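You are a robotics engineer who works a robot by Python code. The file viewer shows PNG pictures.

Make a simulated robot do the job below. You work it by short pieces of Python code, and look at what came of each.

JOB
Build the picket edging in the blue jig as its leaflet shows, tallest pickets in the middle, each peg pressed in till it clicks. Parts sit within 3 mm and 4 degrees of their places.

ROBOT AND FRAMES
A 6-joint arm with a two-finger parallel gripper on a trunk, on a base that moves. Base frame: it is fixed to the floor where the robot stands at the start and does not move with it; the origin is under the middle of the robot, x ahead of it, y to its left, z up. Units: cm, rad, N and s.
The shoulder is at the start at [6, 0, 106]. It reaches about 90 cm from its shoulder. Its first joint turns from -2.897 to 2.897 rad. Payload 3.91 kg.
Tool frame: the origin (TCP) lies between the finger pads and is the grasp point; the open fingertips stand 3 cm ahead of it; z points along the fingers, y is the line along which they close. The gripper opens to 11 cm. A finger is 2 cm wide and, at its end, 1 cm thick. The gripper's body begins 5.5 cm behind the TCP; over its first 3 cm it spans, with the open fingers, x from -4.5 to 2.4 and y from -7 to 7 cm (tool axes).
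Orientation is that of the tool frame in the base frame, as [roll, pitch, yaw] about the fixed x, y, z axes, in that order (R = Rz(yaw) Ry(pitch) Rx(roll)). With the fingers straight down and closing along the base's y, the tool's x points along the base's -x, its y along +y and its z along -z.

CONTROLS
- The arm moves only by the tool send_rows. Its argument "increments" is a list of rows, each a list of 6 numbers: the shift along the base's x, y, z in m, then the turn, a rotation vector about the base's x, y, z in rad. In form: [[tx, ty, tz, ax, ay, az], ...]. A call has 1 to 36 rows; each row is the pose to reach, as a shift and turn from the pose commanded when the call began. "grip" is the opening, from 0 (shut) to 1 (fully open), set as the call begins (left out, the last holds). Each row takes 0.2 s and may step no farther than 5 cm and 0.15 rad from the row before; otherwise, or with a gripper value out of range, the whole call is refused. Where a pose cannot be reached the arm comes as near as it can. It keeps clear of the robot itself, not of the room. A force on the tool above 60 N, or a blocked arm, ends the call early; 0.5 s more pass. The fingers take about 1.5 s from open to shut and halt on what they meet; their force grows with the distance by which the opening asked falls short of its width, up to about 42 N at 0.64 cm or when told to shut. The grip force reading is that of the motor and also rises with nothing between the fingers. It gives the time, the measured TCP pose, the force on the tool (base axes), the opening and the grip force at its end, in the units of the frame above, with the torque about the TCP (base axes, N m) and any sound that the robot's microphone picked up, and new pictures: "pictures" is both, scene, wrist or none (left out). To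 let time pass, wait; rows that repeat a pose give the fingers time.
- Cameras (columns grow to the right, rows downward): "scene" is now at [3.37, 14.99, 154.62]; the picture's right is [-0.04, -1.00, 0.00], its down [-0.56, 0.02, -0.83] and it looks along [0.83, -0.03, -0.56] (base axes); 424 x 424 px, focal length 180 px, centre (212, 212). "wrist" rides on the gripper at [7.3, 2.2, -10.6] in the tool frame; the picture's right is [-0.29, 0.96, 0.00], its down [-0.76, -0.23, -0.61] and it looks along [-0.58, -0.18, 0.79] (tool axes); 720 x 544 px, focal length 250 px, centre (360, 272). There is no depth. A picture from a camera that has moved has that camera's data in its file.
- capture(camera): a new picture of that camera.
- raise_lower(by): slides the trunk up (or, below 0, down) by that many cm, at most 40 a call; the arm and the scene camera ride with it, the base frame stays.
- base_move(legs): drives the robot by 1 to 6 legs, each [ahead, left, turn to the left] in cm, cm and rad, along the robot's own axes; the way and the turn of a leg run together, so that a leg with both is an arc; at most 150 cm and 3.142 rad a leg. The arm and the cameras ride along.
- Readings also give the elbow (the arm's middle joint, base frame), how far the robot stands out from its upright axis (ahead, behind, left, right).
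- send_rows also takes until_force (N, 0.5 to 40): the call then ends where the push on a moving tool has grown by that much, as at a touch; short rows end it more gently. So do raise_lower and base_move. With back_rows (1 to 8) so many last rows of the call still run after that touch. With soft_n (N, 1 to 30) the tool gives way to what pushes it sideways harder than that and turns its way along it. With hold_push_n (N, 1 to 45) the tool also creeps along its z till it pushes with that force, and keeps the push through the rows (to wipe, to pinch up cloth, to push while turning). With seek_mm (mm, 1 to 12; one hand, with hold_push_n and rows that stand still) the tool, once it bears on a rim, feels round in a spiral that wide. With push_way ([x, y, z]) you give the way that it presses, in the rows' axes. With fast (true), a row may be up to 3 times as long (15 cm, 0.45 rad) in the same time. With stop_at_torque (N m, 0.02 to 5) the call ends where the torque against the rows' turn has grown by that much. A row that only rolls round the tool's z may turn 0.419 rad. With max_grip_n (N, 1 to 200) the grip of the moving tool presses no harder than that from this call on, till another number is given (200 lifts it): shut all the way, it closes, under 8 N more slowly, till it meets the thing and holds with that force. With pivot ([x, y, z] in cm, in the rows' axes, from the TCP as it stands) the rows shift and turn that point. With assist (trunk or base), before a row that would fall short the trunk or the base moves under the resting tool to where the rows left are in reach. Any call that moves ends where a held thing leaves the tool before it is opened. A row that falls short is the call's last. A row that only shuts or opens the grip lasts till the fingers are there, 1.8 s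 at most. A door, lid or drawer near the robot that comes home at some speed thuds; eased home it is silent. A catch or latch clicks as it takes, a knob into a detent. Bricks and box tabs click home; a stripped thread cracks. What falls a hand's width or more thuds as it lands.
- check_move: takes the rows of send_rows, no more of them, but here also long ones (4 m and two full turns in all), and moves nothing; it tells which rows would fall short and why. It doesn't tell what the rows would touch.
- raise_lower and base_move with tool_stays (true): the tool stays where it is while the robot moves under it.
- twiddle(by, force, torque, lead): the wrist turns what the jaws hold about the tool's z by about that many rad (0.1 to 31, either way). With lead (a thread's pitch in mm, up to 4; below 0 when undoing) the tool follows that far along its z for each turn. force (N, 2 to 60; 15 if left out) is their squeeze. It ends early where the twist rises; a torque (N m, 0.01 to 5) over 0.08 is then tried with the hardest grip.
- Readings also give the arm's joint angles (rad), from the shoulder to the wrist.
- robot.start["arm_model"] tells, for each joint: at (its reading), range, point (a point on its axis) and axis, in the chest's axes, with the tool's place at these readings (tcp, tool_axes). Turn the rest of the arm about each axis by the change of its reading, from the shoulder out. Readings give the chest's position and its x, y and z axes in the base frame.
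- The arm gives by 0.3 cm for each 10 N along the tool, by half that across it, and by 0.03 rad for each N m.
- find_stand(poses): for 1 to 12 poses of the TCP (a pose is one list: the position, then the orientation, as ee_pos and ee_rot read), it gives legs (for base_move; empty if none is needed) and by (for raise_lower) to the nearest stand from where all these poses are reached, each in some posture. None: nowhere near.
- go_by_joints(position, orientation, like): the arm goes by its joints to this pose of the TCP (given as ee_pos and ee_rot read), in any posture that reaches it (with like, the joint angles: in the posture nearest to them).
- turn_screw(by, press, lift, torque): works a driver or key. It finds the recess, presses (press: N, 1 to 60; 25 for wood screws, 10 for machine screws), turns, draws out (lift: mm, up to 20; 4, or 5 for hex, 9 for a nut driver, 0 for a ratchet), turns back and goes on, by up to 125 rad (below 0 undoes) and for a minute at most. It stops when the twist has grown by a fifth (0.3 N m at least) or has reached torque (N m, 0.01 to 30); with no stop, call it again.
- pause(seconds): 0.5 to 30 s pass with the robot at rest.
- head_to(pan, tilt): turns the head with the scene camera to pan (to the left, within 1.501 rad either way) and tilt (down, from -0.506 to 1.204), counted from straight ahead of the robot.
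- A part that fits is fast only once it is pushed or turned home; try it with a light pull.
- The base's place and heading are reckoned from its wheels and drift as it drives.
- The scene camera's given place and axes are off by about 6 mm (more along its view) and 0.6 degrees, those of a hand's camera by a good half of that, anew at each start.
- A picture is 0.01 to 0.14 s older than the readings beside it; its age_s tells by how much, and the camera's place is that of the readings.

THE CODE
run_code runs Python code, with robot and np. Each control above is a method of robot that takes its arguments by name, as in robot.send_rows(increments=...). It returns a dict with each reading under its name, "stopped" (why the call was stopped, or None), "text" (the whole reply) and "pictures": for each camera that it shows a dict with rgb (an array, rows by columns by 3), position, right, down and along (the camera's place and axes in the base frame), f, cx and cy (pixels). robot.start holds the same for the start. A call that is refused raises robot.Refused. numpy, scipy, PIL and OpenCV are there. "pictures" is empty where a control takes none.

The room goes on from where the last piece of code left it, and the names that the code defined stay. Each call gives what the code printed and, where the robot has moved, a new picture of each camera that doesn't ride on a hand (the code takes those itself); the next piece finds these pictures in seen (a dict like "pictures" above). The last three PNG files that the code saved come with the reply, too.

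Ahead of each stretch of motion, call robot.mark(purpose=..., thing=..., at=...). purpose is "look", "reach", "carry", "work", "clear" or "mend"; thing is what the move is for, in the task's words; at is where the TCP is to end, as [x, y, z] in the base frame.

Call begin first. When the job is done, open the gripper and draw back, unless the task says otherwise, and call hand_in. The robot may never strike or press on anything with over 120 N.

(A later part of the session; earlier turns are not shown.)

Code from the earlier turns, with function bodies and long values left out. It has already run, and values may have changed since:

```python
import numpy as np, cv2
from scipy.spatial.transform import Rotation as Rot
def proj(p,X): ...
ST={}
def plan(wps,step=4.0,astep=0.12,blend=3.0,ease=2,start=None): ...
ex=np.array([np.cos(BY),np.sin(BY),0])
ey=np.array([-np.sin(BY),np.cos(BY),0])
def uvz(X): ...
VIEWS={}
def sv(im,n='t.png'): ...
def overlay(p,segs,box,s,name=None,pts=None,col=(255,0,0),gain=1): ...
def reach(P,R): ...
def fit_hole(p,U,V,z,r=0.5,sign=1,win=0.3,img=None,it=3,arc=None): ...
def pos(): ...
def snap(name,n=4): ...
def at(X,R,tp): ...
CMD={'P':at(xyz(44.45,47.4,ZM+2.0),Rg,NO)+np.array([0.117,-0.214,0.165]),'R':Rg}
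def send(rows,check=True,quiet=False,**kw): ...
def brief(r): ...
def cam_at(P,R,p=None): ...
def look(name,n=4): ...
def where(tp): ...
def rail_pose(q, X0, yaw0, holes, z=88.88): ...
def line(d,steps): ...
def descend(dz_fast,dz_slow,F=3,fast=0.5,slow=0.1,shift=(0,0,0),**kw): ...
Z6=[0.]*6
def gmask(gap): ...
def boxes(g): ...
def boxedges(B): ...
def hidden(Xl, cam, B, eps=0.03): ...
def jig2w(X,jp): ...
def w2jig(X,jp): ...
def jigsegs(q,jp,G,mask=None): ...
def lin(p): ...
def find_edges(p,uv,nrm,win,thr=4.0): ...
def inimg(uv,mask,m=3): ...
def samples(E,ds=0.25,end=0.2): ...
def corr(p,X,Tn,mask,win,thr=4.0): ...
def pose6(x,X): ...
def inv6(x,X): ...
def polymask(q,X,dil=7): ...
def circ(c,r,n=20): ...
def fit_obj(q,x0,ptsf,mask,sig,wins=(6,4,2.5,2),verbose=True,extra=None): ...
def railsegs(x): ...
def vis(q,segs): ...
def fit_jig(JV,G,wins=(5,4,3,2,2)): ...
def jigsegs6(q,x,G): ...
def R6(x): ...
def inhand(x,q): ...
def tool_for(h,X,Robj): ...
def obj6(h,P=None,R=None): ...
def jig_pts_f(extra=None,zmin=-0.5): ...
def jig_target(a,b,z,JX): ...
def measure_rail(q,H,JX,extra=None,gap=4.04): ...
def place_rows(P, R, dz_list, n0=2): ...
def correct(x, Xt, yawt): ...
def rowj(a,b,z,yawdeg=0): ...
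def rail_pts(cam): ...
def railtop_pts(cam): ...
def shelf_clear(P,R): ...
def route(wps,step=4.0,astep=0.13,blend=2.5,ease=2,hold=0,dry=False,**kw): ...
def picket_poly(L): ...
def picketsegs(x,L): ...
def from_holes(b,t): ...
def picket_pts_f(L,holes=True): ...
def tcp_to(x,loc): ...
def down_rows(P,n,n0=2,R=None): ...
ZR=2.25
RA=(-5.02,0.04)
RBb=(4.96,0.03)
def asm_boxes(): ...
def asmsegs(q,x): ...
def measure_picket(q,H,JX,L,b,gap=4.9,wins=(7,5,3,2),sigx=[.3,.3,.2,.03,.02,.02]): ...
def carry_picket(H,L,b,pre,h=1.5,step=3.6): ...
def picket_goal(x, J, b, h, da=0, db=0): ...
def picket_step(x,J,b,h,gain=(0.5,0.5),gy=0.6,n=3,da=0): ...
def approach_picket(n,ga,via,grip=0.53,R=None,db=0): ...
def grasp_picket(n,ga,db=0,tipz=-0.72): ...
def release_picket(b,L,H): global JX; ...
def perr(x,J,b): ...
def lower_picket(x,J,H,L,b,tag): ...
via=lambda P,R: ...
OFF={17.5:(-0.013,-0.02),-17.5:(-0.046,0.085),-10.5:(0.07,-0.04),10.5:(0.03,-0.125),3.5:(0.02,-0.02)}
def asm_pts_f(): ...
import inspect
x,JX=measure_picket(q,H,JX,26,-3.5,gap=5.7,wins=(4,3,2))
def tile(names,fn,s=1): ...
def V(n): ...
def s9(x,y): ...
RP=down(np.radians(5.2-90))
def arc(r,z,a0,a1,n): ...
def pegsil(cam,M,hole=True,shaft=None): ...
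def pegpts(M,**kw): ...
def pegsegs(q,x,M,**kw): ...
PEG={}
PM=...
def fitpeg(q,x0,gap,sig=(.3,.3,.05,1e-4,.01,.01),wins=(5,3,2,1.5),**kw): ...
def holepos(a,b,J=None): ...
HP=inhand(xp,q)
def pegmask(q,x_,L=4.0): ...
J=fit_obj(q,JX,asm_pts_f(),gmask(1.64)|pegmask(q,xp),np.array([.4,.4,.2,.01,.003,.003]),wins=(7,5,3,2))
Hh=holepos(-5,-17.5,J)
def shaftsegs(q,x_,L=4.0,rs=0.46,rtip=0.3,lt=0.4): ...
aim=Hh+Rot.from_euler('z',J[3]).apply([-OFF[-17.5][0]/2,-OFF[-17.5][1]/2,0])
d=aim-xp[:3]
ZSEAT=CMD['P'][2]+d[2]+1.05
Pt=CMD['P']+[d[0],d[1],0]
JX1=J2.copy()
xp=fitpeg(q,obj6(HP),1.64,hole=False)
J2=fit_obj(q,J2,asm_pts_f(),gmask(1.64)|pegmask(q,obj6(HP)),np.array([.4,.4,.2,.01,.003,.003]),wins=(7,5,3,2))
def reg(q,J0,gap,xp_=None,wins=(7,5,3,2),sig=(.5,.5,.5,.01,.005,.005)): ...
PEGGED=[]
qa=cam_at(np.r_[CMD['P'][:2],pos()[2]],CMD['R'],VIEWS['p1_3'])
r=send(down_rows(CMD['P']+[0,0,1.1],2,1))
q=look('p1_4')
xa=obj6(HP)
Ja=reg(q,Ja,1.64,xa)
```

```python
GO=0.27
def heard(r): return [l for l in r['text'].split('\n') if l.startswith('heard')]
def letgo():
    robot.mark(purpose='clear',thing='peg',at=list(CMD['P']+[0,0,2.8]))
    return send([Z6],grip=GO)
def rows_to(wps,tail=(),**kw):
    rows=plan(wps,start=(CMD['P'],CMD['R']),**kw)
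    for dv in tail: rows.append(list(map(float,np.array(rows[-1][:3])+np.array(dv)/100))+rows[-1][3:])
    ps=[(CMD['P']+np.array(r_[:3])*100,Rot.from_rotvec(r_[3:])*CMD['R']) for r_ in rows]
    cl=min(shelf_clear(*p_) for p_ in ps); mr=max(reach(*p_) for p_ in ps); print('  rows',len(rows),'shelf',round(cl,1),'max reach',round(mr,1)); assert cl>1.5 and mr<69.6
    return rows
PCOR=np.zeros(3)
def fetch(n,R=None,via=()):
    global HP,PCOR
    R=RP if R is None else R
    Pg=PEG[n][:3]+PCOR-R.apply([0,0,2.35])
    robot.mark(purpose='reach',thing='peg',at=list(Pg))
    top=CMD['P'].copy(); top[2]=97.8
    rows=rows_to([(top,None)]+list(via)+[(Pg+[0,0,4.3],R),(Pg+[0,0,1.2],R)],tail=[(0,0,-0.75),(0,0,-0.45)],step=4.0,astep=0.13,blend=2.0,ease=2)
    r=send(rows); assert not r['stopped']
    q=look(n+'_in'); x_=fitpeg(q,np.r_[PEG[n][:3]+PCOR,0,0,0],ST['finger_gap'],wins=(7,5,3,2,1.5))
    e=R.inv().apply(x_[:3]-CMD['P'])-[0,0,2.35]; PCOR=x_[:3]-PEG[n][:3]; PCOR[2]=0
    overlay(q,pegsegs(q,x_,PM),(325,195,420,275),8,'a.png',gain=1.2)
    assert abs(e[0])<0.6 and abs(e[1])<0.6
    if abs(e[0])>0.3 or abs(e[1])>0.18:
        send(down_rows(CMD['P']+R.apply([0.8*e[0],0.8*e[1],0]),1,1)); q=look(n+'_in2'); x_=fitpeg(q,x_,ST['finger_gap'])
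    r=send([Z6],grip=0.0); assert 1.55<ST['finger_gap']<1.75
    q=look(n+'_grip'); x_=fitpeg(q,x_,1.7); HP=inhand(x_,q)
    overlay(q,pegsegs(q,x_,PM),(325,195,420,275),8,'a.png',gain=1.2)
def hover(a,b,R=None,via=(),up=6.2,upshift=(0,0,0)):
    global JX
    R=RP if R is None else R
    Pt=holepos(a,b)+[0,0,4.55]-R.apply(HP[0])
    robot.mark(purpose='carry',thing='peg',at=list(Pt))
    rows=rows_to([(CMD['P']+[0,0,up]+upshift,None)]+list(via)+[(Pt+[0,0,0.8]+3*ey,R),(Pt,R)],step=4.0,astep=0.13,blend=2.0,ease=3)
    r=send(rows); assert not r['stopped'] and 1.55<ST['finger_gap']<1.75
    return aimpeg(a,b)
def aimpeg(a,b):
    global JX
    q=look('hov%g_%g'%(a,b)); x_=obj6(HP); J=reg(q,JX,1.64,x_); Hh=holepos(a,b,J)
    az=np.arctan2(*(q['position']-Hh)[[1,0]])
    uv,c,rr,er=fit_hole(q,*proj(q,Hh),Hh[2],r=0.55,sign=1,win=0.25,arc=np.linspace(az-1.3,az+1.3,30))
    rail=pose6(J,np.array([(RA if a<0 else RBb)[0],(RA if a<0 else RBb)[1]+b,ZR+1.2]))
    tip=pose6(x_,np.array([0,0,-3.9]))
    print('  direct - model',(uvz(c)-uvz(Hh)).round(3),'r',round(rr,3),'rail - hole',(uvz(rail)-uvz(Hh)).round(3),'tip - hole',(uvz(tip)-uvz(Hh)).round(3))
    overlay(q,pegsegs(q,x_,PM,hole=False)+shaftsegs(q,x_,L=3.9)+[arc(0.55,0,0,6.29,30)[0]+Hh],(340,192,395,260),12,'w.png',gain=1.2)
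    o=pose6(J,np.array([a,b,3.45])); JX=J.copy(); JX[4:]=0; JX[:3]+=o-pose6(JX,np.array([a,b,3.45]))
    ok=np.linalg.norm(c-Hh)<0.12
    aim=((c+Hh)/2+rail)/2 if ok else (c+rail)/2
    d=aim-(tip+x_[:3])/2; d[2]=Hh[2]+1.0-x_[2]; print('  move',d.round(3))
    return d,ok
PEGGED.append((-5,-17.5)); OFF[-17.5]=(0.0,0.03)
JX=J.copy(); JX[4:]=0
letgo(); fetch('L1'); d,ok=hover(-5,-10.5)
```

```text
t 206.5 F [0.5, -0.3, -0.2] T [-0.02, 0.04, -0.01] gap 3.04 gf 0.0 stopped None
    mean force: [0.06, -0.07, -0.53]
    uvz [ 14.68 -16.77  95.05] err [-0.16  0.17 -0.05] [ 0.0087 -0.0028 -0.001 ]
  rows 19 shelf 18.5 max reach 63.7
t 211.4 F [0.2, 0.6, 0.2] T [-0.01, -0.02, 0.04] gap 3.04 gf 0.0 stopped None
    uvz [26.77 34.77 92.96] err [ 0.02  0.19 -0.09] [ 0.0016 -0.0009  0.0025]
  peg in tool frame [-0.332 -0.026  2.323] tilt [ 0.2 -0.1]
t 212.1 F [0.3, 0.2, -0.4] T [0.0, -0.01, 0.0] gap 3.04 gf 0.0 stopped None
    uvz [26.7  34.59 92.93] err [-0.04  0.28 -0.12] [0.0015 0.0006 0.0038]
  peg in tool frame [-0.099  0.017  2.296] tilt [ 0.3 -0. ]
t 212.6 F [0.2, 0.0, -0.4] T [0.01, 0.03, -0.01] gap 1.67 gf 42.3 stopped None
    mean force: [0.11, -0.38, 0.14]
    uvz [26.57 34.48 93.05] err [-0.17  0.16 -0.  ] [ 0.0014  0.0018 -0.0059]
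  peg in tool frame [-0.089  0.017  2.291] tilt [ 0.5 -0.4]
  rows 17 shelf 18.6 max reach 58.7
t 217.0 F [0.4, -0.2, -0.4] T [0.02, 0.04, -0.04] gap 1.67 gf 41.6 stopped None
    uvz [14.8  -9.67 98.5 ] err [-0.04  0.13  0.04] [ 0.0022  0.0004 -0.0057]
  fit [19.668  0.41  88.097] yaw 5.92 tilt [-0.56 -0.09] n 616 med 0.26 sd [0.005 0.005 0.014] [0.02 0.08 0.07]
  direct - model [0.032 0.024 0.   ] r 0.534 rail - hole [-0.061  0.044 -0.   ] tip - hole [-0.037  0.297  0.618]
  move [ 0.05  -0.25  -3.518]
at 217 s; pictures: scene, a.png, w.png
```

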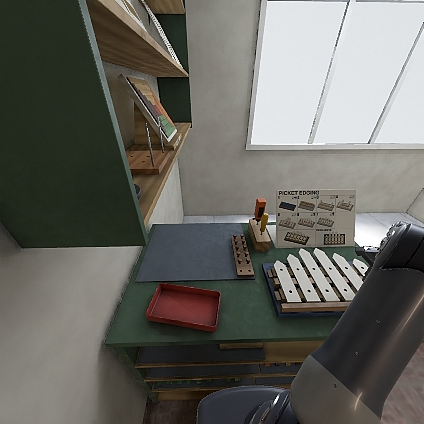

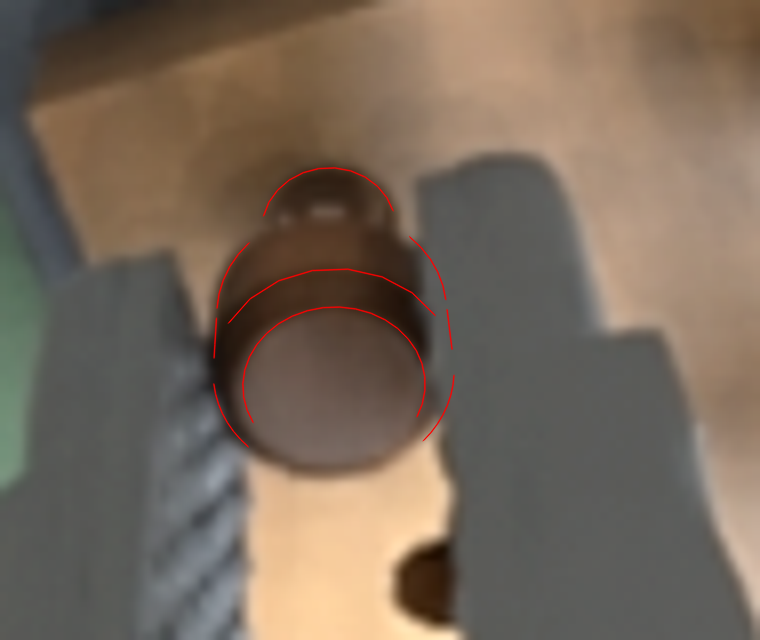

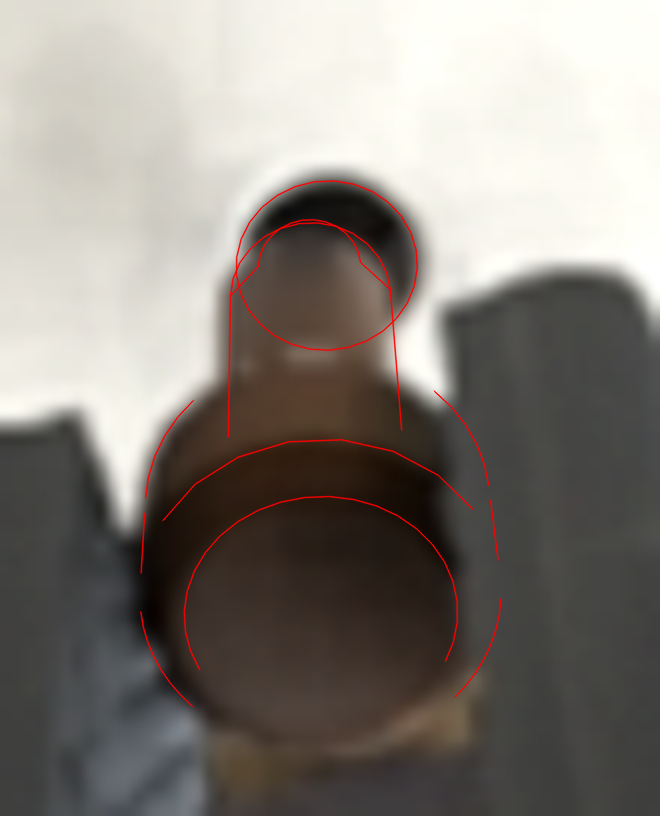

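```python
def heldpts(cam):
    o=pegsil(cam,PM,hole=False); az=np.arctan2(cam[1],cam[0])
    for s_ in(1,-1):
        z=np.linspace(-2.5,-3.35,10); o.append((np.c_[np.full(10,0.46*np.cos(az+s_*1.51)),np.full(10,0.46*np.sin(az+s_*1.51)),z],np.tile([0,0,1.],(10,1))))
    o.append(arc(0.46,-3.5,az-1.2,az+1.2,16))
    X=np.concatenate([a for a,b in o]); return X,np.concatenate([b for a,b in o]),np.zeros(len(X))
def fitheld(q):
    x_=fit_obj(q,obj6(HP,*q['ee']),heldpts,gmask(1.64),np.array([.06,.06,.02,1e-4,.02,.02]),wins=(2,1.5,1.5),verbose=False)
    P,R=q['ee']; print('  held: head',R.inv().apply(x_[:3]-P).round(3),'tip',R.inv().apply(pose6(x_,np.array([0,0,-3.9]))-P).round(3)); return x_
def aimpeg(a,b,q=None):
    global JX,HP
    q=look('hov%g_%g'%(a,b)) if q is None else q
    x_=fitheld(q); HP=inhand(x_,q); J=reg(q,JX,1.64,x_); Hh=holepos(a,b,J)
    az=np.arctan2(*(q['position']-Hh)[[1,0]])
    uv,c,rr,er=fit_hole(q,*proj(q,Hh),Hh[2],r=0.55,sign=1,win=0.25,arc=np.linspace(az-1.3,az+1.3,30))
    rail=pose6(J,np.array([(RA if a<0 else RBb)[0],(RA if a<0 else RBb)[1]+b,ZR+1.2]))
    tip=pose6(x_,np.array([0,0,-3.9]))
    print('  direct - model',(uvz(c)-uvz(Hh)).round(3),'r',round(rr,3),'rail - hole',(uvz(rail)-uvz(Hh)).round(3),'tip - hole',(uvz(tip)-uvz(Hh)).round(3))
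    overlay(q,pegsegs(q,x_,PM,hole=False)+shaftsegs(q,x_,L=3.9)+[arc(0.55,0,0,6.29,30)[0]+Hh],(340,192,395,260),12,'w.png',gain=1.2)
    o=pose6(J,np.array([a,b,3.45])); JX=J.copy(); JX[4:]=0; JX[:3]+=o-pose6(JX,np.array([a,b,3.45]))
    ok=np.linalg.norm(c-Hh)<0.12
    aim=((c+Hh)/2+rail)/2 if ok else (c+rail)/2
    d=aim-(0.8*tip+0.2*x_[:3]); d[2]=Hh[2]+1.0-x_[2]; print('  move',d.round(3))
    return d,ok
def insert(a,b,d,gain=0.8):
    global SEAT
    SEAT=CMD['P']+[gain*d[0],gain*d[1],d[2]]
    robot.mark(purpose='work',thing='peg',at=list(SEAT))
    P0_=CMD['P'].copy(); dz=SEAT[2]+0.95-P0_[2]
    rows=[[float(v) for v in np.r_[(SEAT-P0_)[:2],z]/100]+[0.,0.,0.] for z in [-0.15,-0.4]+list(np.linspace(-0.4,dz,6)[1:])]
    r=send(rows,until_force=6)
    if r['stopped']: print('STOPPED',pos()[2]-SEAT[2]); return False
    return press(a,b)
def press(a,b,depth=0.95):
    r=send(down_rows(SEAT+[0,0,-depth],6,1),until_force=32); hd=heard(r); print('  heard',hd,'above seat',round(pos()[2]-SEAT[2],2))
    if not any('snap' in l for l in hd): return False
    Fz=ST['contact_force'][2]; zn=CMD['P'][2]+(0.052*Fz if not r['stopped'] else 0)
    r=send(down_rows(np.r_[CMD['P'][:2],zn+0.2],2,1)); print('  pull',ST['contact_force'],heard(r))
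    q=look('seat%g_%g'%(a,b)); xa=obj6(HP); Ja=reg(q,JX,1.64,xa); e=uvz(xa[:3])-uvz(holepos(a,b,Ja)); print('  head top - picket top',e.round(3))
    PEGGED.append((a,b)); return e[2]<1.15
d,ok=aimpeg(-5,-10.5,V('hov-5_-10.5'))
print(insert(-5,-10.5,d))
```

```text
held: head [-0.088 -0.007  2.29 ] tip [-0.071 -0.024  6.19 ]
  fit [19.668  0.41  88.097] yaw 5.92 tilt [-0.56 -0.09] n 616 med 0.26 sd [0.005 0.005 0.014] [0.02 0.08 0.07]
  direct - model [0.032 0.024 0.   ] r 0.534 rail - hole [-0.061  0.044 -0.   ] tip - hole [-0.107  0.283  0.619]
  move [ 0.102 -0.244 -3.519]
t 218.9 F [-0.9, -1.0, 0.9] T [-0.07, 0.06, -0.02] gap 1.67 gf 42.5 stopped None
    uvz [14.8  -9.93 95.95] err [-0.1   0.07  0.06] [ 0.0015  0.004  -0.0055]
t 220.4 F [-1.4, -0.4, 18.6] T [0.02, 0.13, -0.03] gap 1.67 gf 42.1 stopped None
    heard: snap
    uvz [14.81 -9.87 94.87] err [-0.09  0.12  0.88] [-0.001  -0.0008 -0.0061]
  heard ['heard: snap'] above seat -0.07
t 221.1 F [0.5, -2.1, -1.9] T [-0.09, -0.02, -0.02] gap 1.67 gf 41.7 stopped None
    uvz [14.7  -9.99 94.88] err [-0.19 -0.   -0.27] [-0.0012  0.001  -0.005 ]
  pull [0.5, -2.1, -1.9] []
  fit [19.682  0.429 88.365] yaw 5.93 tilt [-0.26 -0.36] n 449 med 0.27 sd [0.004 0.005 0.012] [0.02 0.09 0.06]
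  head top - picket top [-0.025  0.063  1.023]
True
at 221 s; pictures: scene, w.png
```

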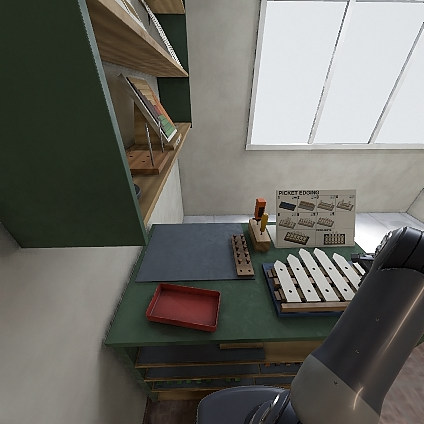

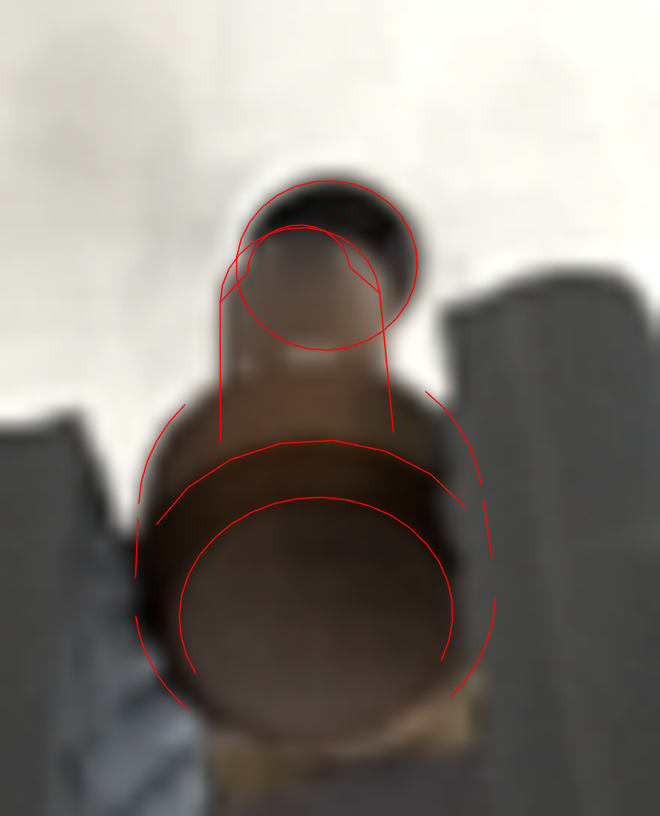

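```python
def cycle(n,a,b,Rf=None,Rh=None,viaf=(),viah=(),**kw):
    letgo(); fetch(n,Rf,viaf); d,ok=hover(a,b,Rh,viah,**kw)
    if not ok or np.linalg.norm(d[:2])>0.55: print('CHECK before inserting',d,ok); return d
    done=insert(a,b,d); print('DONE' if done else 'NOT DONE',n,a,b); return d
d=cycle('R2',-5,-3.5)
```

```text
t 221.7 F [-0.4, 0.2, -0.6] T [-0.05, -0.05, 0.04] gap 2.92 gf 0.0 stopped None
    mean force: [0.16, -0.2, -1.53]
    uvz [14.78 -9.88 95.03] err [-0.12  0.11 -0.12] [-0.001  -0.0071 -0.0044]
  rows 17 shelf 20.3 max reach 58.4
t 226.0 F [-1.0, 1.0, -0.5] T [-0.02, -0.01, 0.0] gap 2.92 gf 0.0 stopped None
    uvz [30.98 30.7  93.01] err [-0.01  0.19 -0.04] [ 0.0037 -0.0027 -0.0063]
  peg in tool frame [-0.008 -0.201  2.33 ] tilt [0.  0.1]
t 226.7 F [0.3, -0.4, -1.0] T [0.03, 0.01, -0.01] gap 2.92 gf 0.0 stopped None
    uvz [30.85 30.65 92.88] err [ 0.02  0.15 -0.17] [ 0.0058 -0.0021 -0.0053]
  peg in tool frame [0.078 0.03  2.297] tilt [ 0.2 -0. ]
t 227.2 F [-0.2, 0.0, 0.5] T [0.03, 0.0, 0.01] gap 1.66 gf 42.2 stopped None
    mean force: [-0.12, -0.19, 0.19]
    uvz [30.84 30.69 92.91] err [ 0.01  0.19 -0.14] [ 0.0051 -0.0012 -0.0052]
  peg in tool frame [ 0.035 -0.003  2.292] tilt [ 0.3 -0.4]
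  rows 15 shelf 20.3 max reach 54.2
t 230.7 F [-0.9, 0.2, -0.9] T [0.01, 0.02, 0.0] gap 1.66 gf 42.0 stopped None
    uvz [14.69 -3.16 98.48] err [-0.04  0.06 -0.01] [ 0.0038 -0.0006 -0.0041]
  held: head [ 0.046 -0.01   2.292] tip [0.066 0.012 6.192]
  fit [19.642  0.35  88.237] yaw 5.86 tilt [-0.65  0.12] n 646 med 0.22 sd [0.004 0.004 0.007] [0.02 0.07 0.05]
  direct - model [0.046 0.013 0.   ] r 0.527 rail - hole [-0.     0.079 -0.001] tip - hole [0.031 0.082 0.555]
  move [-0.013 -0.037 -3.454]
t 233.0 F [-0.8, -1.7, 1.0] T [-0.06, 0.07, -0.01] gap 1.66 gf 41.8 stopped None
    uvz [14.67 -3.24 95.83] err [-0.04  0.01 -0.16] [ 0.0032 -0.0004 -0.0064]
t 234.5 F [-2.9, 2.4, 17.9] T [0.1, 0.18, 0.02] gap 1.66 gf 41.9 stopped None
    heard: snap
    uvz [14.57 -3.13 94.9 ] err [-0.14  0.11  0.82] [ 0.0042 -0.0004 -0.0064]
  heard ['heard: snap'] above seat -0.13
t 235.3 F [-0.5, -0.1, -4.8] T [-0.1, 0.16, 0.01] gap 1.66 gf 42.7 stopped None
    uvz [14.74 -3.15 95.05] err [ 0.02  0.11 -0.17] [ 0.0042  0.0033 -0.0067]
  pull [-0.5, -0.1, -4.8] []
  fit [19.605  0.462 88.441] yaw 5.92 tilt [-0.49  0.02] n 482 med 0.27 sd [0.004 0.005 0.006] [0.02 0.08 0.06]
  head top - picket top [ 0.036 -0.063  0.996]
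DONE R2 -5 -3.5
at 235 s; pictures: scene, a.png, w.png
```

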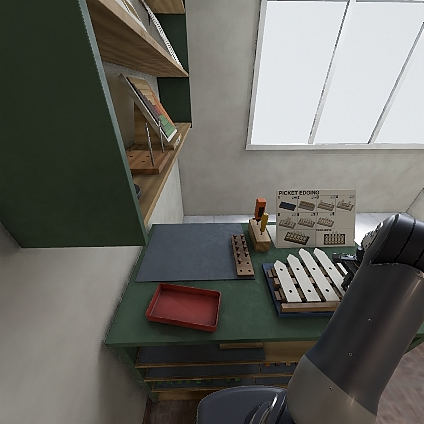

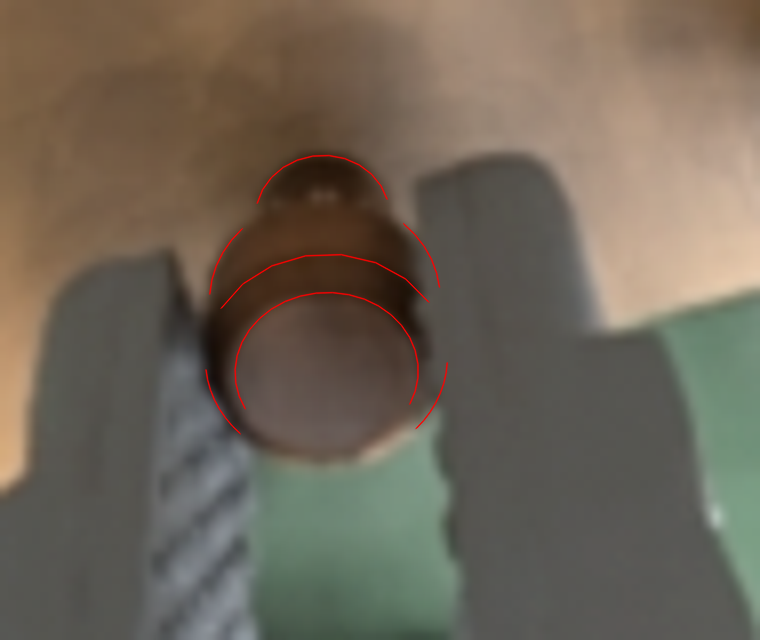

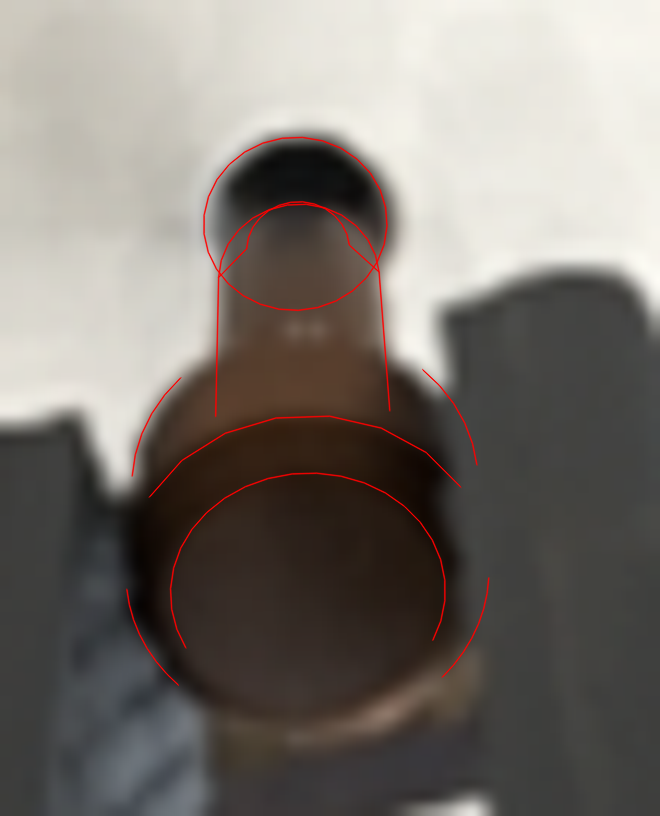

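```python
exec(inspect.getsource(fetch).replace('abs(e[0])>0.3 or abs(e[1])>0.18','abs(e[0])>0.35 or abs(e[1])>0.22').replace('PCOR=x_[:3]-PEG[n][:3]; PCOR[2]=0','PCOR=0.4*PCOR+0.6*(x_[:3]-PEG[n][:3]); PCOR[2]=0'))
exec(inspect.getsource(press).replace('zn+0.2','zn+0.15'))
PCOR=-0.12*ex-0.3*ey
d=cycle('L2',-5,3.5)
```

```text
t 236.5 F [0.0, -0.6, -0.4] T [-0.02, 0.0, -0.01] gap 2.93 gf 0.0 stopped None
    mean force: [0.09, 0.44, -0.6]
    uvz [14.69 -3.17 95.05] err [-0.02  0.09 -0.16] [ 0.0039  0.0037 -0.0065]
  rows 16 shelf 18.6 max reach 53.7
t 240.7 F [0.9, 0.3, 0.7] T [0.01, -0.01, 0.01] gap 2.93 gf 0.1 stopped None
    uvz [30.87 34.53 92.87] err [ 0.02  0.2  -0.18] [ 0.0029 -0.0037 -0.0053]
  peg in tool frame [-0.095  0.003  2.284] tilt [ 0.4 -0.1]
t 241.5 F [0.0, 0.5, 1.1] T [0.01, 0.01, 0.01] gap 1.64 gf 41.7 stopped None
    mean force: [-0.16, 0.33, 0.28]
    uvz [30.79 34.44 92.84] err [-0.05  0.11 -0.21] [ 0.0021  0.0006 -0.003 ]
  peg in tool frame [-0.048  0.033  2.28 ] tilt [ 0.7 -0.2]
  rows 14 shelf 18.6 max reach 54.3
t 245.3 F [-0.6, -0.1, -0.1] T [0.02, 0.0, 0.0] gap 1.64 gf 42.2 stopped None
    uvz [14.38  4.03 98.38] err [-0.18  0.15 -0.19] [ 0.0026 -0.0023 -0.0046]
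  held: head [-0.078 -0.013  2.277] tip [-4.600e-02 -3.000e-03  6.177e+00]
  fit [19.782  0.403 88.3  ] yaw 5.87 tilt [-0.43  0.23] n 653 med 0.21 sd [0.004 0.004 0.009] [0.02 0.06 0.05]
  direct - model [-0.004  0.015  0.   ] r 0.532 rail - hole [-0.01   0.025 -0.   ] tip - hole [-0.181 -0.036  0.646]
  move [ 0.171  0.073 -3.546]
t 247.2 F [-0.7, -2.5, 0.4] T [-0.1, 0.04, -0.01] gap 1.64 gf 42.0 stopped None
    uvz [14.53  4.04 95.9 ] err [-0.17  0.12 -0.07] [-0.0004 -0.0028 -0.0054]
t 248.7 F [-3.0, -3.1, 20.8] T [0.0, 0.26, 0.03] gap 1.64 gf 42.0 stopped None
    uvz [14.55  3.98 94.84] err [-0.14  0.06  0.76] [-0.0025 -0.0012 -0.0049]
  heard [] above seat -0.19
NOT DONE L2 -5 3.5
at 249 s; pictures: scene, a.png, w.png
```

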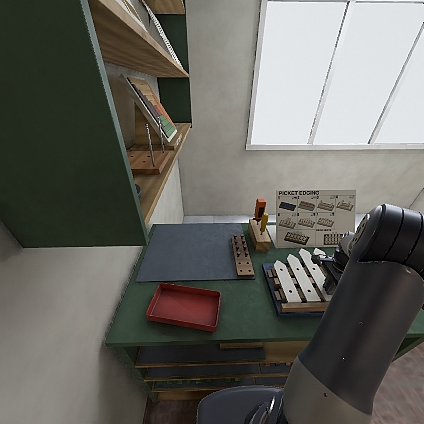

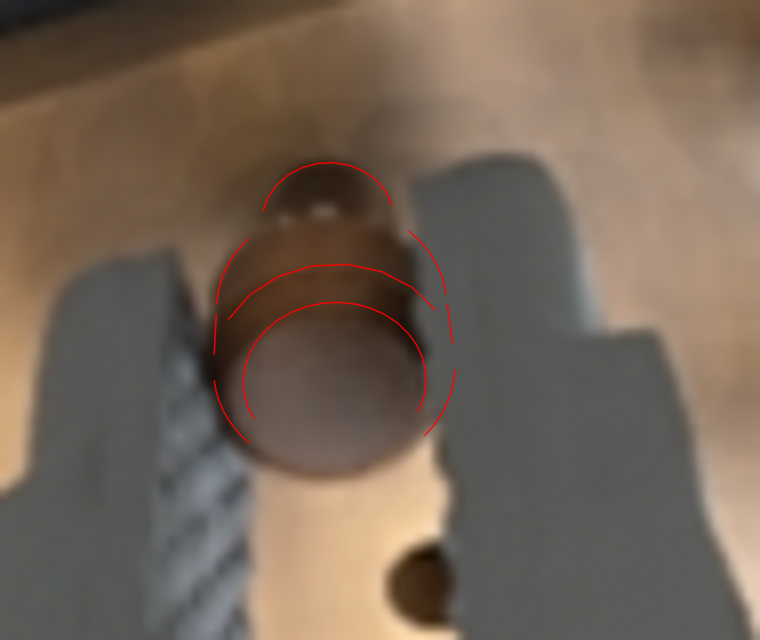

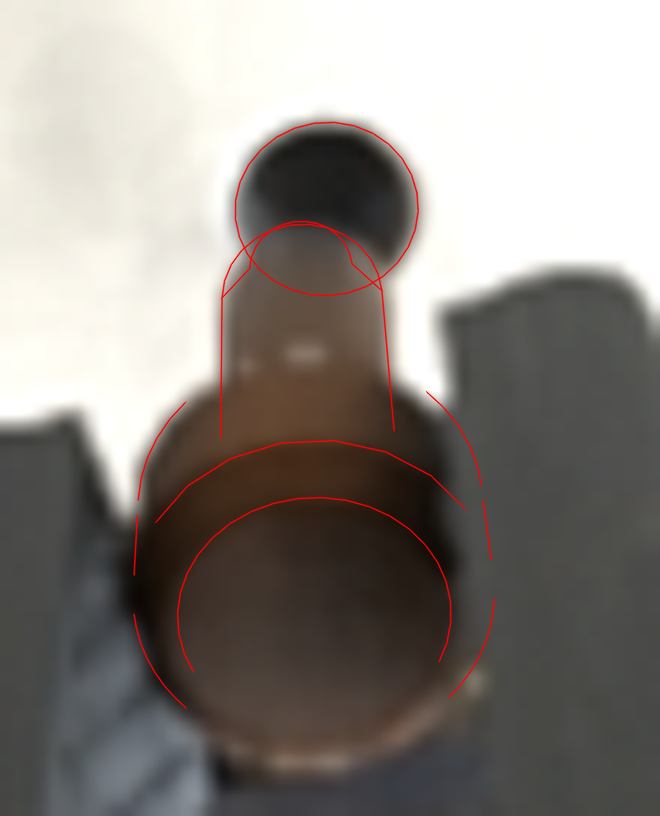

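```python
print(r['text'] if isinstance(r,dict) and 'text' in r else '')
print(ST['text'])
look('p4_chk'); qa=cam_at(np.r_[CMD['P'][:2],pos()[2]],CMD['R'],VIEWS['p4_chk']); xa=obj6(HP,*qa['ee'])
Ja=reg(qa,JX,1.64,xa); print('pressed: peg - hole',(uvz(xa[:3])-uvz(holepos(-5,3.5,Ja))).round(3))
im1=overlay(qa,pegsegs(qa,xa,PM,hole=False),(330,195,405,265),10,gain=1.8)
im2=overlay(V('seat-5_-3.5'),[],(330,195,405,265),10,gain=1.8)
sv(np.hstack([im1,im2]),'w.png')
overlay(qa,asmsegs(qa,Ja),(200,0,640,300),3,'a.png')
```

```text
time_s: 205.8
ee_pos: [64.94, -25.16, 94.91]
ee_rot: [-3.14, 0.008, 1.665]
contact_force: [0.3, 0.1, -1.9]
torque: [-0.05, -0.02, -0.01]
finger_gap: 1.64
grasp_force: 42.2
joint angles: [0.956, 1.075, 0.0, 0.723, -0.003, 1.337, 0.62]
elbow: [43.74, -0.49, 125.97]
joints allow a turn about the tool's z of: [2.269, -3.491]
trunk travel left (down, up): [-50.0, 9.0]
robot x, y, heading: [18.32, 21.61, 0.1]
stands out: [47.8, 29.6, 29.6, 56.7]
chest position: [18.04, 21.84, 105.93]
chest axes: [[0.9953, 0.0971, -0.0007], [-0.0971, 0.9953, 0.0009], [0.0008, -0.0008, 1.0]]
head pan, tilt: [-0.035, 0.593]
time_s: 248.7
ee_pos: [62.92, -4.43, 94.79]
ee_rot: [3.141, 0.001, 1.658]
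contact_force: [-3.0, -3.1, 20.8]
torque: [0.0, 0.26, 0.03]
finger_gap: 1.64
grasp_force: 42.0
joint angles: [0.698, 0.689, 0.0, 1.456, 0.0, 0.995, 0.883]
elbow: [40.85, 10.66, 135.84]
joints allow a turn about the tool's z of: [2.094, -3.84]
trunk travel left (down, up): [-50.0, 9.0]
robot x, y, heading: [18.32, 21.61, 0.1]
stands out: [48.0, 29.6, 29.6, 36.2]
chest position: [17.85, 21.93, 105.97]
chest axes: [[0.9953, 0.097, 0.0004], [-0.097, 0.9953, -0.0001], [-0.0004, 0.0, 1.0]]
head pan, tilt: [-0.035, 0.593]
  fit [19.747  0.45  88.098] yaw 5.89 tilt [ 0.05 -0.14] n 473 med 0.3 sd [0.005 0.005 0.01 ] [0.02 0.08 0.07]
pressed: peg - hole [ 0.01  -0.039  1.025]
at 249 s; pictures: w.png, a.png
```

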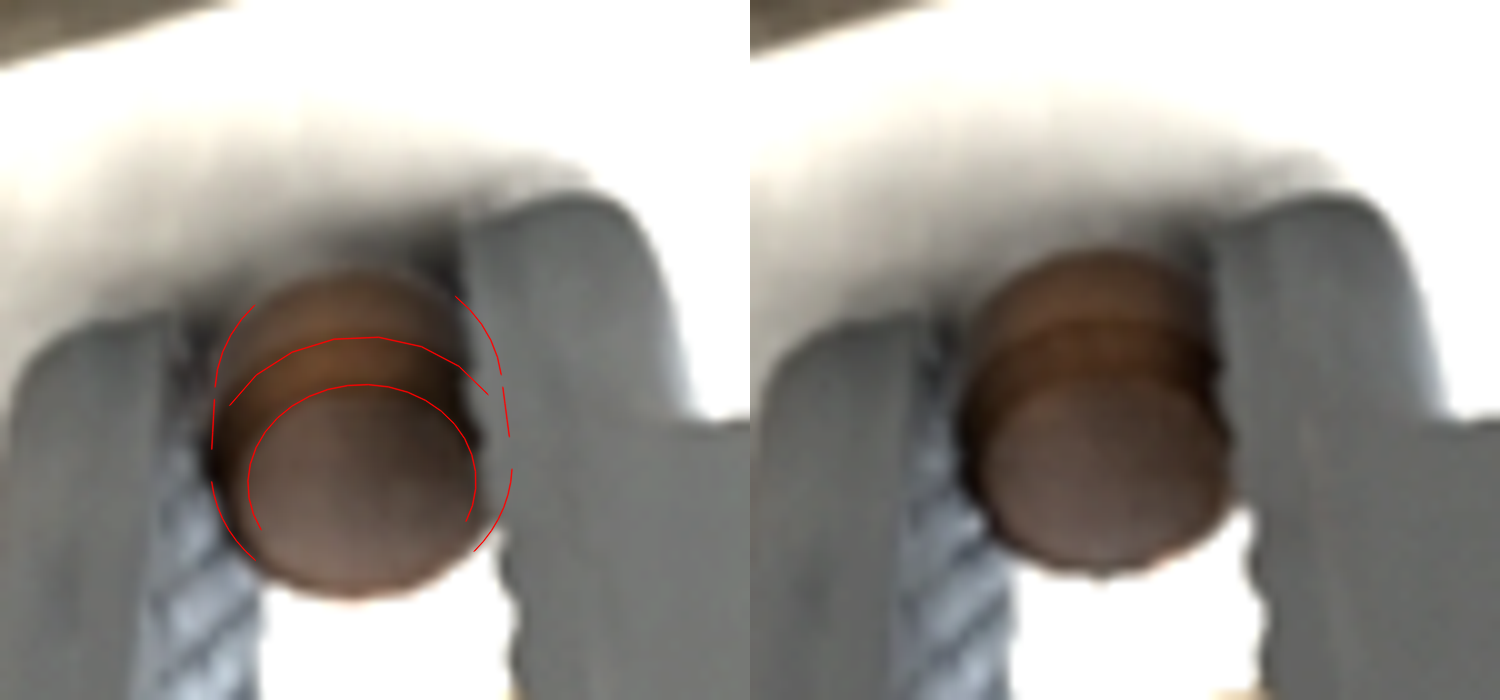

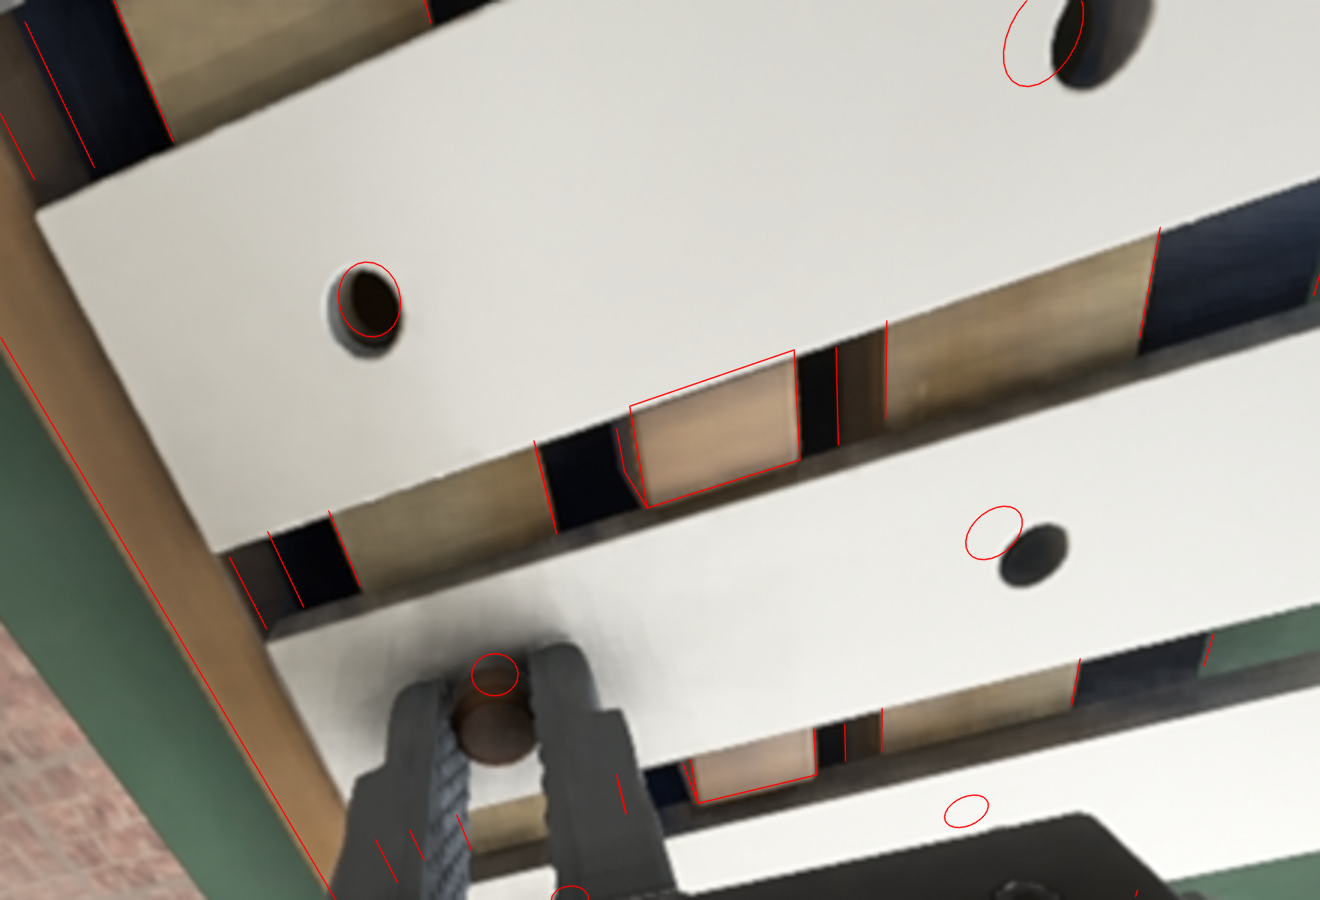

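```python
r=send(down_rows(CMD['P']+[-0.05,-0.05,-0.4],2,1),until_force=14); print(heard(r),pos()[2]-SEAT[2])
look('p4_chk2'); qa=cam_at(np.r_[CMD['P'][:2],pos()[2]],CMD['R'],VIEWS['p4_chk2']); xa=obj6(HP,*qa['ee'])
Ja=reg(qa,JX,1.64,xa); print('pressed: peg - hole',(uvz(xa[:3])-uvz(holepos(-5,3.5,Ja))).round(3))
ims=[overlay(V(n_),[],(335,195,400,265),8,gain=1.8) for n_ in ('hov-5_3.5','p4_chk','p4_chk2')]
sv(np.hstack(ims),'w.png')
```

```text
t 249.3 F [-3.5, -0.6, 29.8] T [0.08, 0.28, 0.02] gap 1.64 gf 42.3 stopped None
    uvz [14.56  3.98 94.84] err [-0.09  0.11  1.16] [-0.0025 -0.0016 -0.0049]
[] -0.18656836113655118
  fit [19.692  0.406 88.09 ] yaw 5.9 tilt [ 0.09 -0.11] n 475 med 0.32 sd [0.005 0.005 0.01 ] [0.02 0.08 0.07]
pressed: peg - hole [ 0.011 -0.038  1.028]
at 249 s; pictures: scene, w.png
```

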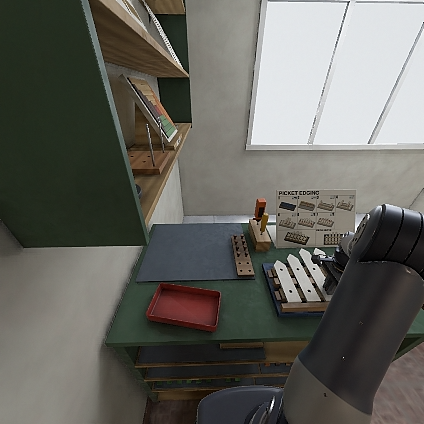

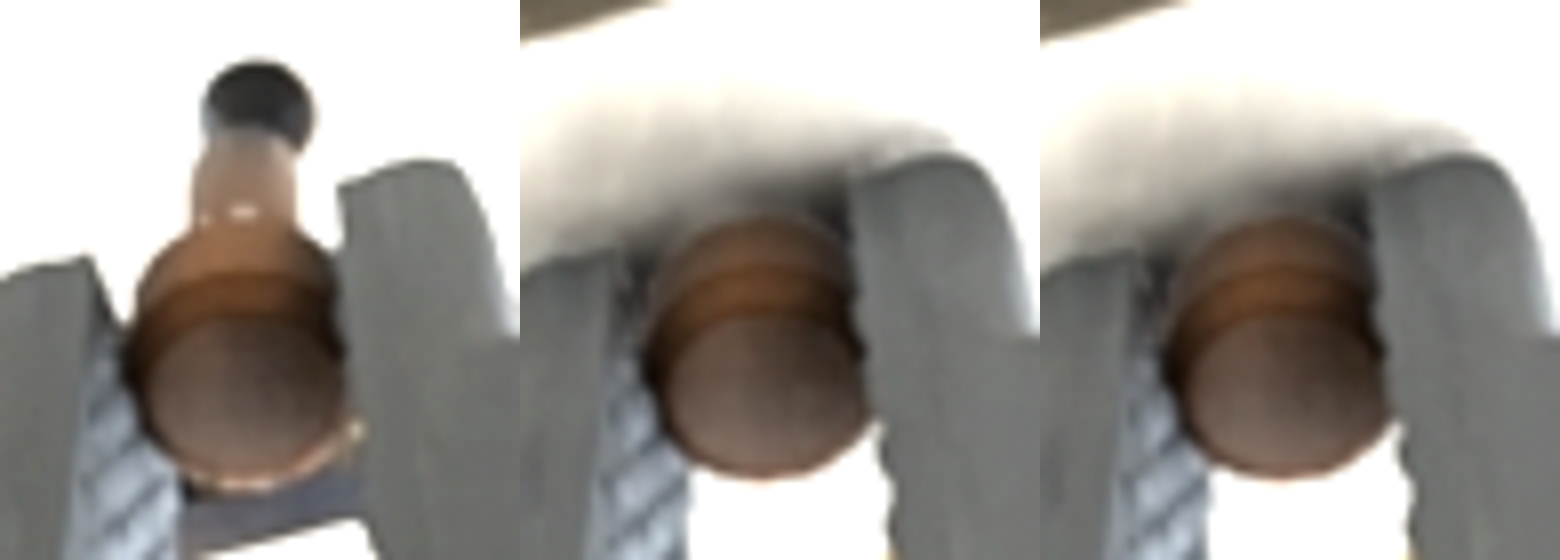

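```python
robot.mark(purpose='mend',thing='peg',at=list(SEAT))
zn=CMD['P'][2]+1.3
r=send(down_rows(np.r_[CMD['P'][:2],zn],2,1)); print(heard(r))
r=send([Z6],grip=0.2); print(heard(r))
r=send(down_rows(CMD['P']+[0,0,0.35],1,1)); print(heard(r))
r=send([Z6],grip=0.0); print(heard(r))
q=look('p4_regrip')
r=send(down_rows(CMD['P']+[0,0,-1.1],4,1),until_force=30); print(heard(r),pos()[2])
look('p4_chk3')
ims=[overlay(V(n_),[],(335,195,400,265),8,gain=1.8) for n_ in ('p4_chk2','p4_regrip','p4_chk3')]
sv(np.hstack(ims),'w.png')
```

```text
t 250.0 F [0.8, -0.6, -0.5] T [-0.04, 0.11, -0.03] gap 1.64 gf 41.9 stopped None
    uvz [14.54  3.97 94.85] err [-0.1   0.1  -0.13] [-0.0005 -0.0002 -0.0046]
[]
t 250.5 F [0.1, -0.4, -0.3] T [0.0, -0.01, -0.03] gap 2.23 gf 0.0 stopped None
    mean force: [0.69, 0.08, -0.5]
    uvz [14.53  4.04 95.02] err [-0.12  0.18  0.04] [ 0.0008  0.0013 -0.0037]
[]
t 251.0 F [0.6, -0.1, -0.1] T [0.03, 0.0, 0.0] gap 2.23 gf 0.1 stopped None
    uvz [14.59  3.81 95.33] err [-0.04 -0.05  0.  ] [ 0.0019  0.0011 -0.0046]
[]
t 251.6 F [-0.5, -0.9, 0.4] T [-0.04, 0.01, 0.01] gap 1.62 gf 41.7 stopped None
    mean force: [0.49, -0.85, -0.02]
    uvz [14.57  3.85 95.29] err [-0.06 -0.02 -0.03] [ 0.0016  0.001  -0.0047]
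[]
t 252.8 F [-0.3, -1.0, 20.3] T [0.01, -0.02, -0.01] gap 1.62 gf 42.4 stopped None
    heard: snap
    uvz [14.54  4.01 95.1 ] err [-0.11  0.14  0.87] [-0.0035 -0.0062 -0.005 ]
['heard: snap'] 95.09940313097124
at 253 s; pictures: scene, w.png
```

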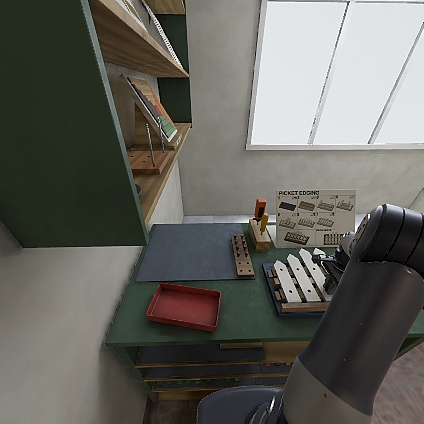

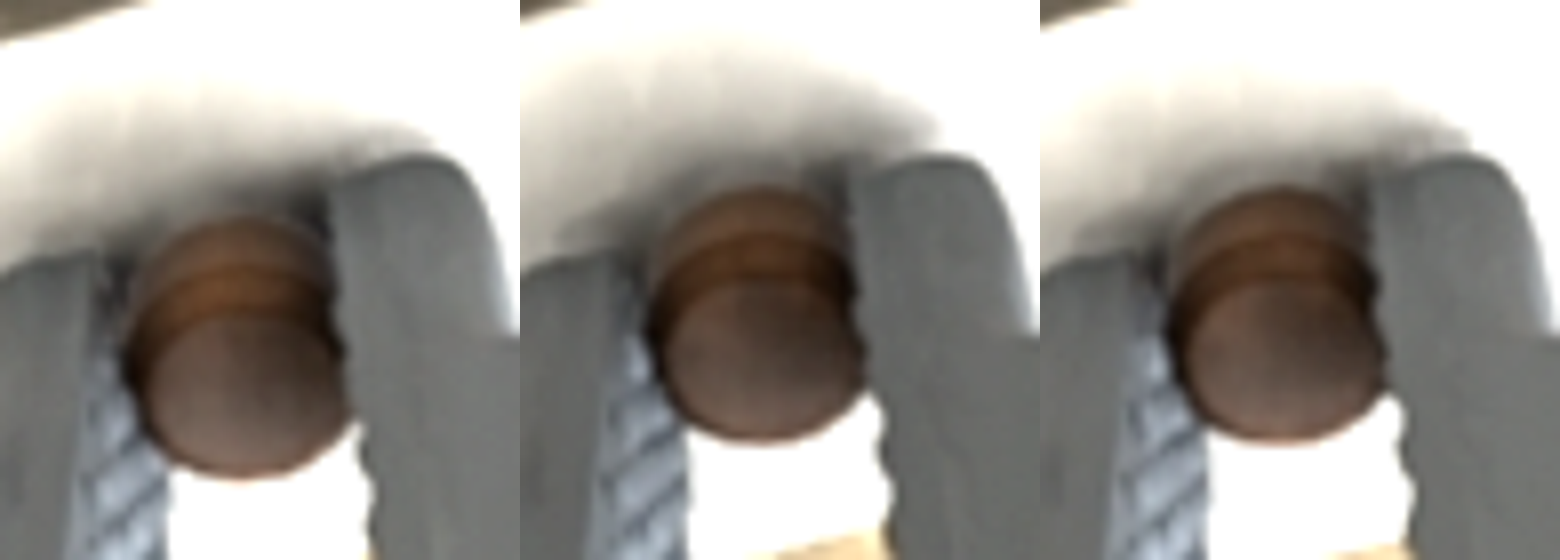

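```python
robot.mark(purpose='work',thing='peg',at=list(CMD['P']+[0,0,1.1]))
r=send(down_rows(CMD['P']+[0,0,1.1],2,1)); print(heard(r))
PEGGED.append((-5,3.5))
GZ=2.6
def fetch(n,R=None,via=()):
    global HP,PCOR
    R=RP if R is None else R
    Pg=PEG[n][:3]+PCOR-R.apply([0,0,GZ])
    robot.mark(purpose='reach',thing='peg',at=list(Pg))
    top=CMD['P'].copy(); top[2]=98.0
    rows=rows_to([(top,None)]+list(via)+[(Pg+[0,0,4.1],R),(Pg+[0,0,1.2],R)],tail=[(0,0,-0.75),(0,0,-0.45)],step=4.0,astep=0.13,blend=2.0,ease=2)
    r=send(rows); assert not r['stopped']
    grasp(n,R)
def grasp(n,R):
    global HP,PCOR
    sg=(.3,.3,.15,1e-4,.01,.01)
    q=look(n+'_in'); x_=fitpeg(q,np.r_[PEG[n][:3]+PCOR+[0,0,0.1],0,0,0],ST['finger_gap'],sig=sg,wins=(7,5,3,2,1.5))
    e=R.inv().apply(x_[:3]-CMD['P'])-[0,0,GZ]; PCOR=0.4*PCOR+0.6*(x_[:3]-PEG[n][:3]); PCOR[2]=0
    overlay(q,pegsegs(q,x_,PM),(325,195,420,275),8,'a.png',gain=1.2)
    assert abs(e[0])<0.6 and abs(e[1])<0.6
    if abs(e[0])>0.35 or abs(e[1])>0.22:
        send(down_rows(CMD['P']+R.apply([0.8*e[0],0.8*e[1],0]),1,1)); q=look(n+'_in2'); x_=fitpeg(q,x_,ST['finger_gap'])
    r=send([Z6],grip=0.0); assert 1.55<ST['finger_gap']<1.75
    q=look(n+'_grip'); x_=fitpeg(q,x_,1.7); HP=inhand(x_,q)
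    overlay(q,pegsegs(q,x_,PM),(325,195,420,275),8,'a.png',gain=1.2)
def press(a,b,depth=1.0):
    r=send(down_rows(SEAT+[0,0,-depth],6,1),until_force=32); hd=heard(r); print('  heard',hd,'above seat',round(pos()[2]-SEAT[2],2))
    if not any('snap' in l for l in hd): return False
    Fz=ST['contact_force'][2]; zn=CMD['P'][2]+(0.045*Fz if not r['stopped'] else 0)
    r=send(down_rows(np.r_[CMD['P'][:2],zn+0.22],2,1)); print('  pull',ST['contact_force'],heard(r))
    q=look('seat%g_%g'%(a,b)); xa=obj6(HP); Ja=reg(q,JX,1.64,xa); e=uvz(xa[:3])-uvz(holepos(a,b,Ja)); print('  head top - picket top',e.round(3))
    PEGGED.append((a,b)); return e[2]<1.15
d=cycle('R3',-5,10.5)
```

```text
t 253.6 F [-0.3, -1.9, 1.0] T [-0.05, -0.02, 0.0] gap 1.62 gf 41.9 stopped None
    uvz [14.46  4.1  95.09] err [-0.19  0.22 -0.23] [ 0.0005  0.0017 -0.0056]
[]
t 254.3 F [0.0, 0.6, 0.0] T [-0.02, 0.01, 0.01] gap 3.05 gf 0.0 stopped None
    mean force: [0.24, -0.71, -1.45]
    uvz [14.57  4.1  95.35] err [-0.08  0.23  0.02] [-0.0002 -0.0058 -0.0036]
  rows 14 shelf 20.3 max reach 58.1
t 258.2 F [-0.1, 0.5, 0.8] T [0.01, 0.01, 0.02] gap 3.05 gf 0.0 stopped None
    uvz [34.94 30.81 93.11] err [-0.16  0.26 -0.19] [ 0.005  -0.0003 -0.0055]
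  peg in tool frame [-0.016  0.074  2.32 ] tilt [0.1 0.1]
t 258.9 F [1.5, -0.3, 0.4] T [-0.01, -0.07, -0.01] gap 1.65 gf 41.6 stopped None
    mean force: [0.46, 0.09, -0.13]
    uvz [34.97 30.77 93.14] err [-0.13  0.23 -0.16] [ 0.0041 -0.0003 -0.0055]
  peg in tool frame [0.087 0.006 2.32 ] tilt [-0.1 -0.2]
  rows 13 shelf 20.2 max reach 58.4
t 262.5 F [0.6, -0.3, 0.5] T [0.0, 0.01, -0.03] gap 1.65 gf 41.8 stopped None
    uvz [14.7  10.65 98.47] err [ 0.1   0.01 -0.15] [ 0.0064 -0.0015 -0.0055]
  held: head [ 0.098 -0.012  2.319] tip [ 0.103 -0.042  6.219]
  fit [19.674  0.573 88.27 ] yaw 5.69 tilt [-0.2  -0.11] n 716 med 0.29 sd [0.005 0.003 0.012] [0.02 0.05 0.06]
  direct - model [0.012 0.048 0.   ] r 0.524 rail - hole [-0.022  0.13  -0.001] tip - hole [ 0.048 -0.158  0.725]
  move [-0.082  0.23  -3.625]
t 264.3 F [0.1, -3.3, 2.9] T [-0.16, 0.0, -0.03] gap 1.65 gf 42.1 stopped None
    uvz [14.57 11.11 95.85] err [-0.    0.26 -0.09] [ 0.0006 -0.0022 -0.005 ]
t 265.8 F [-1.1, -1.2, 24.7] T [0.0, 0.16, -0.02] gap 1.65 gf 41.9 stopped None
    heard: snap
    uvz [14.58 11.01 94.89] err [0.02 0.17 0.9 ] [ 0.001  -0.0037 -0.0054]
  heard ['heard: snap'] above seat -0.1
t 266.6 F [0.7, -1.0, -3.0] T [-0.05, -0.01, 0.07] gap 1.65 gf 41.9 stopped None
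    uvz [14.42 10.97 95.04] err [-0.14  0.12 -0.28] [ 0.0056  0.0008 -0.0055]
  pull [0.7, -1.0, -3.0] []
  fit [19.639  0.404 88.519] yaw 5.58 tilt [0.01 0.27] n 527 med 0.37 sd [0.007 0.005 0.017] [0.02 0.07 0.07]
  head top - picket top [0.022 0.199 1.008]
DONE R3 -5 10.5
at 267 s; pictures: scene, a.png, w.png
```

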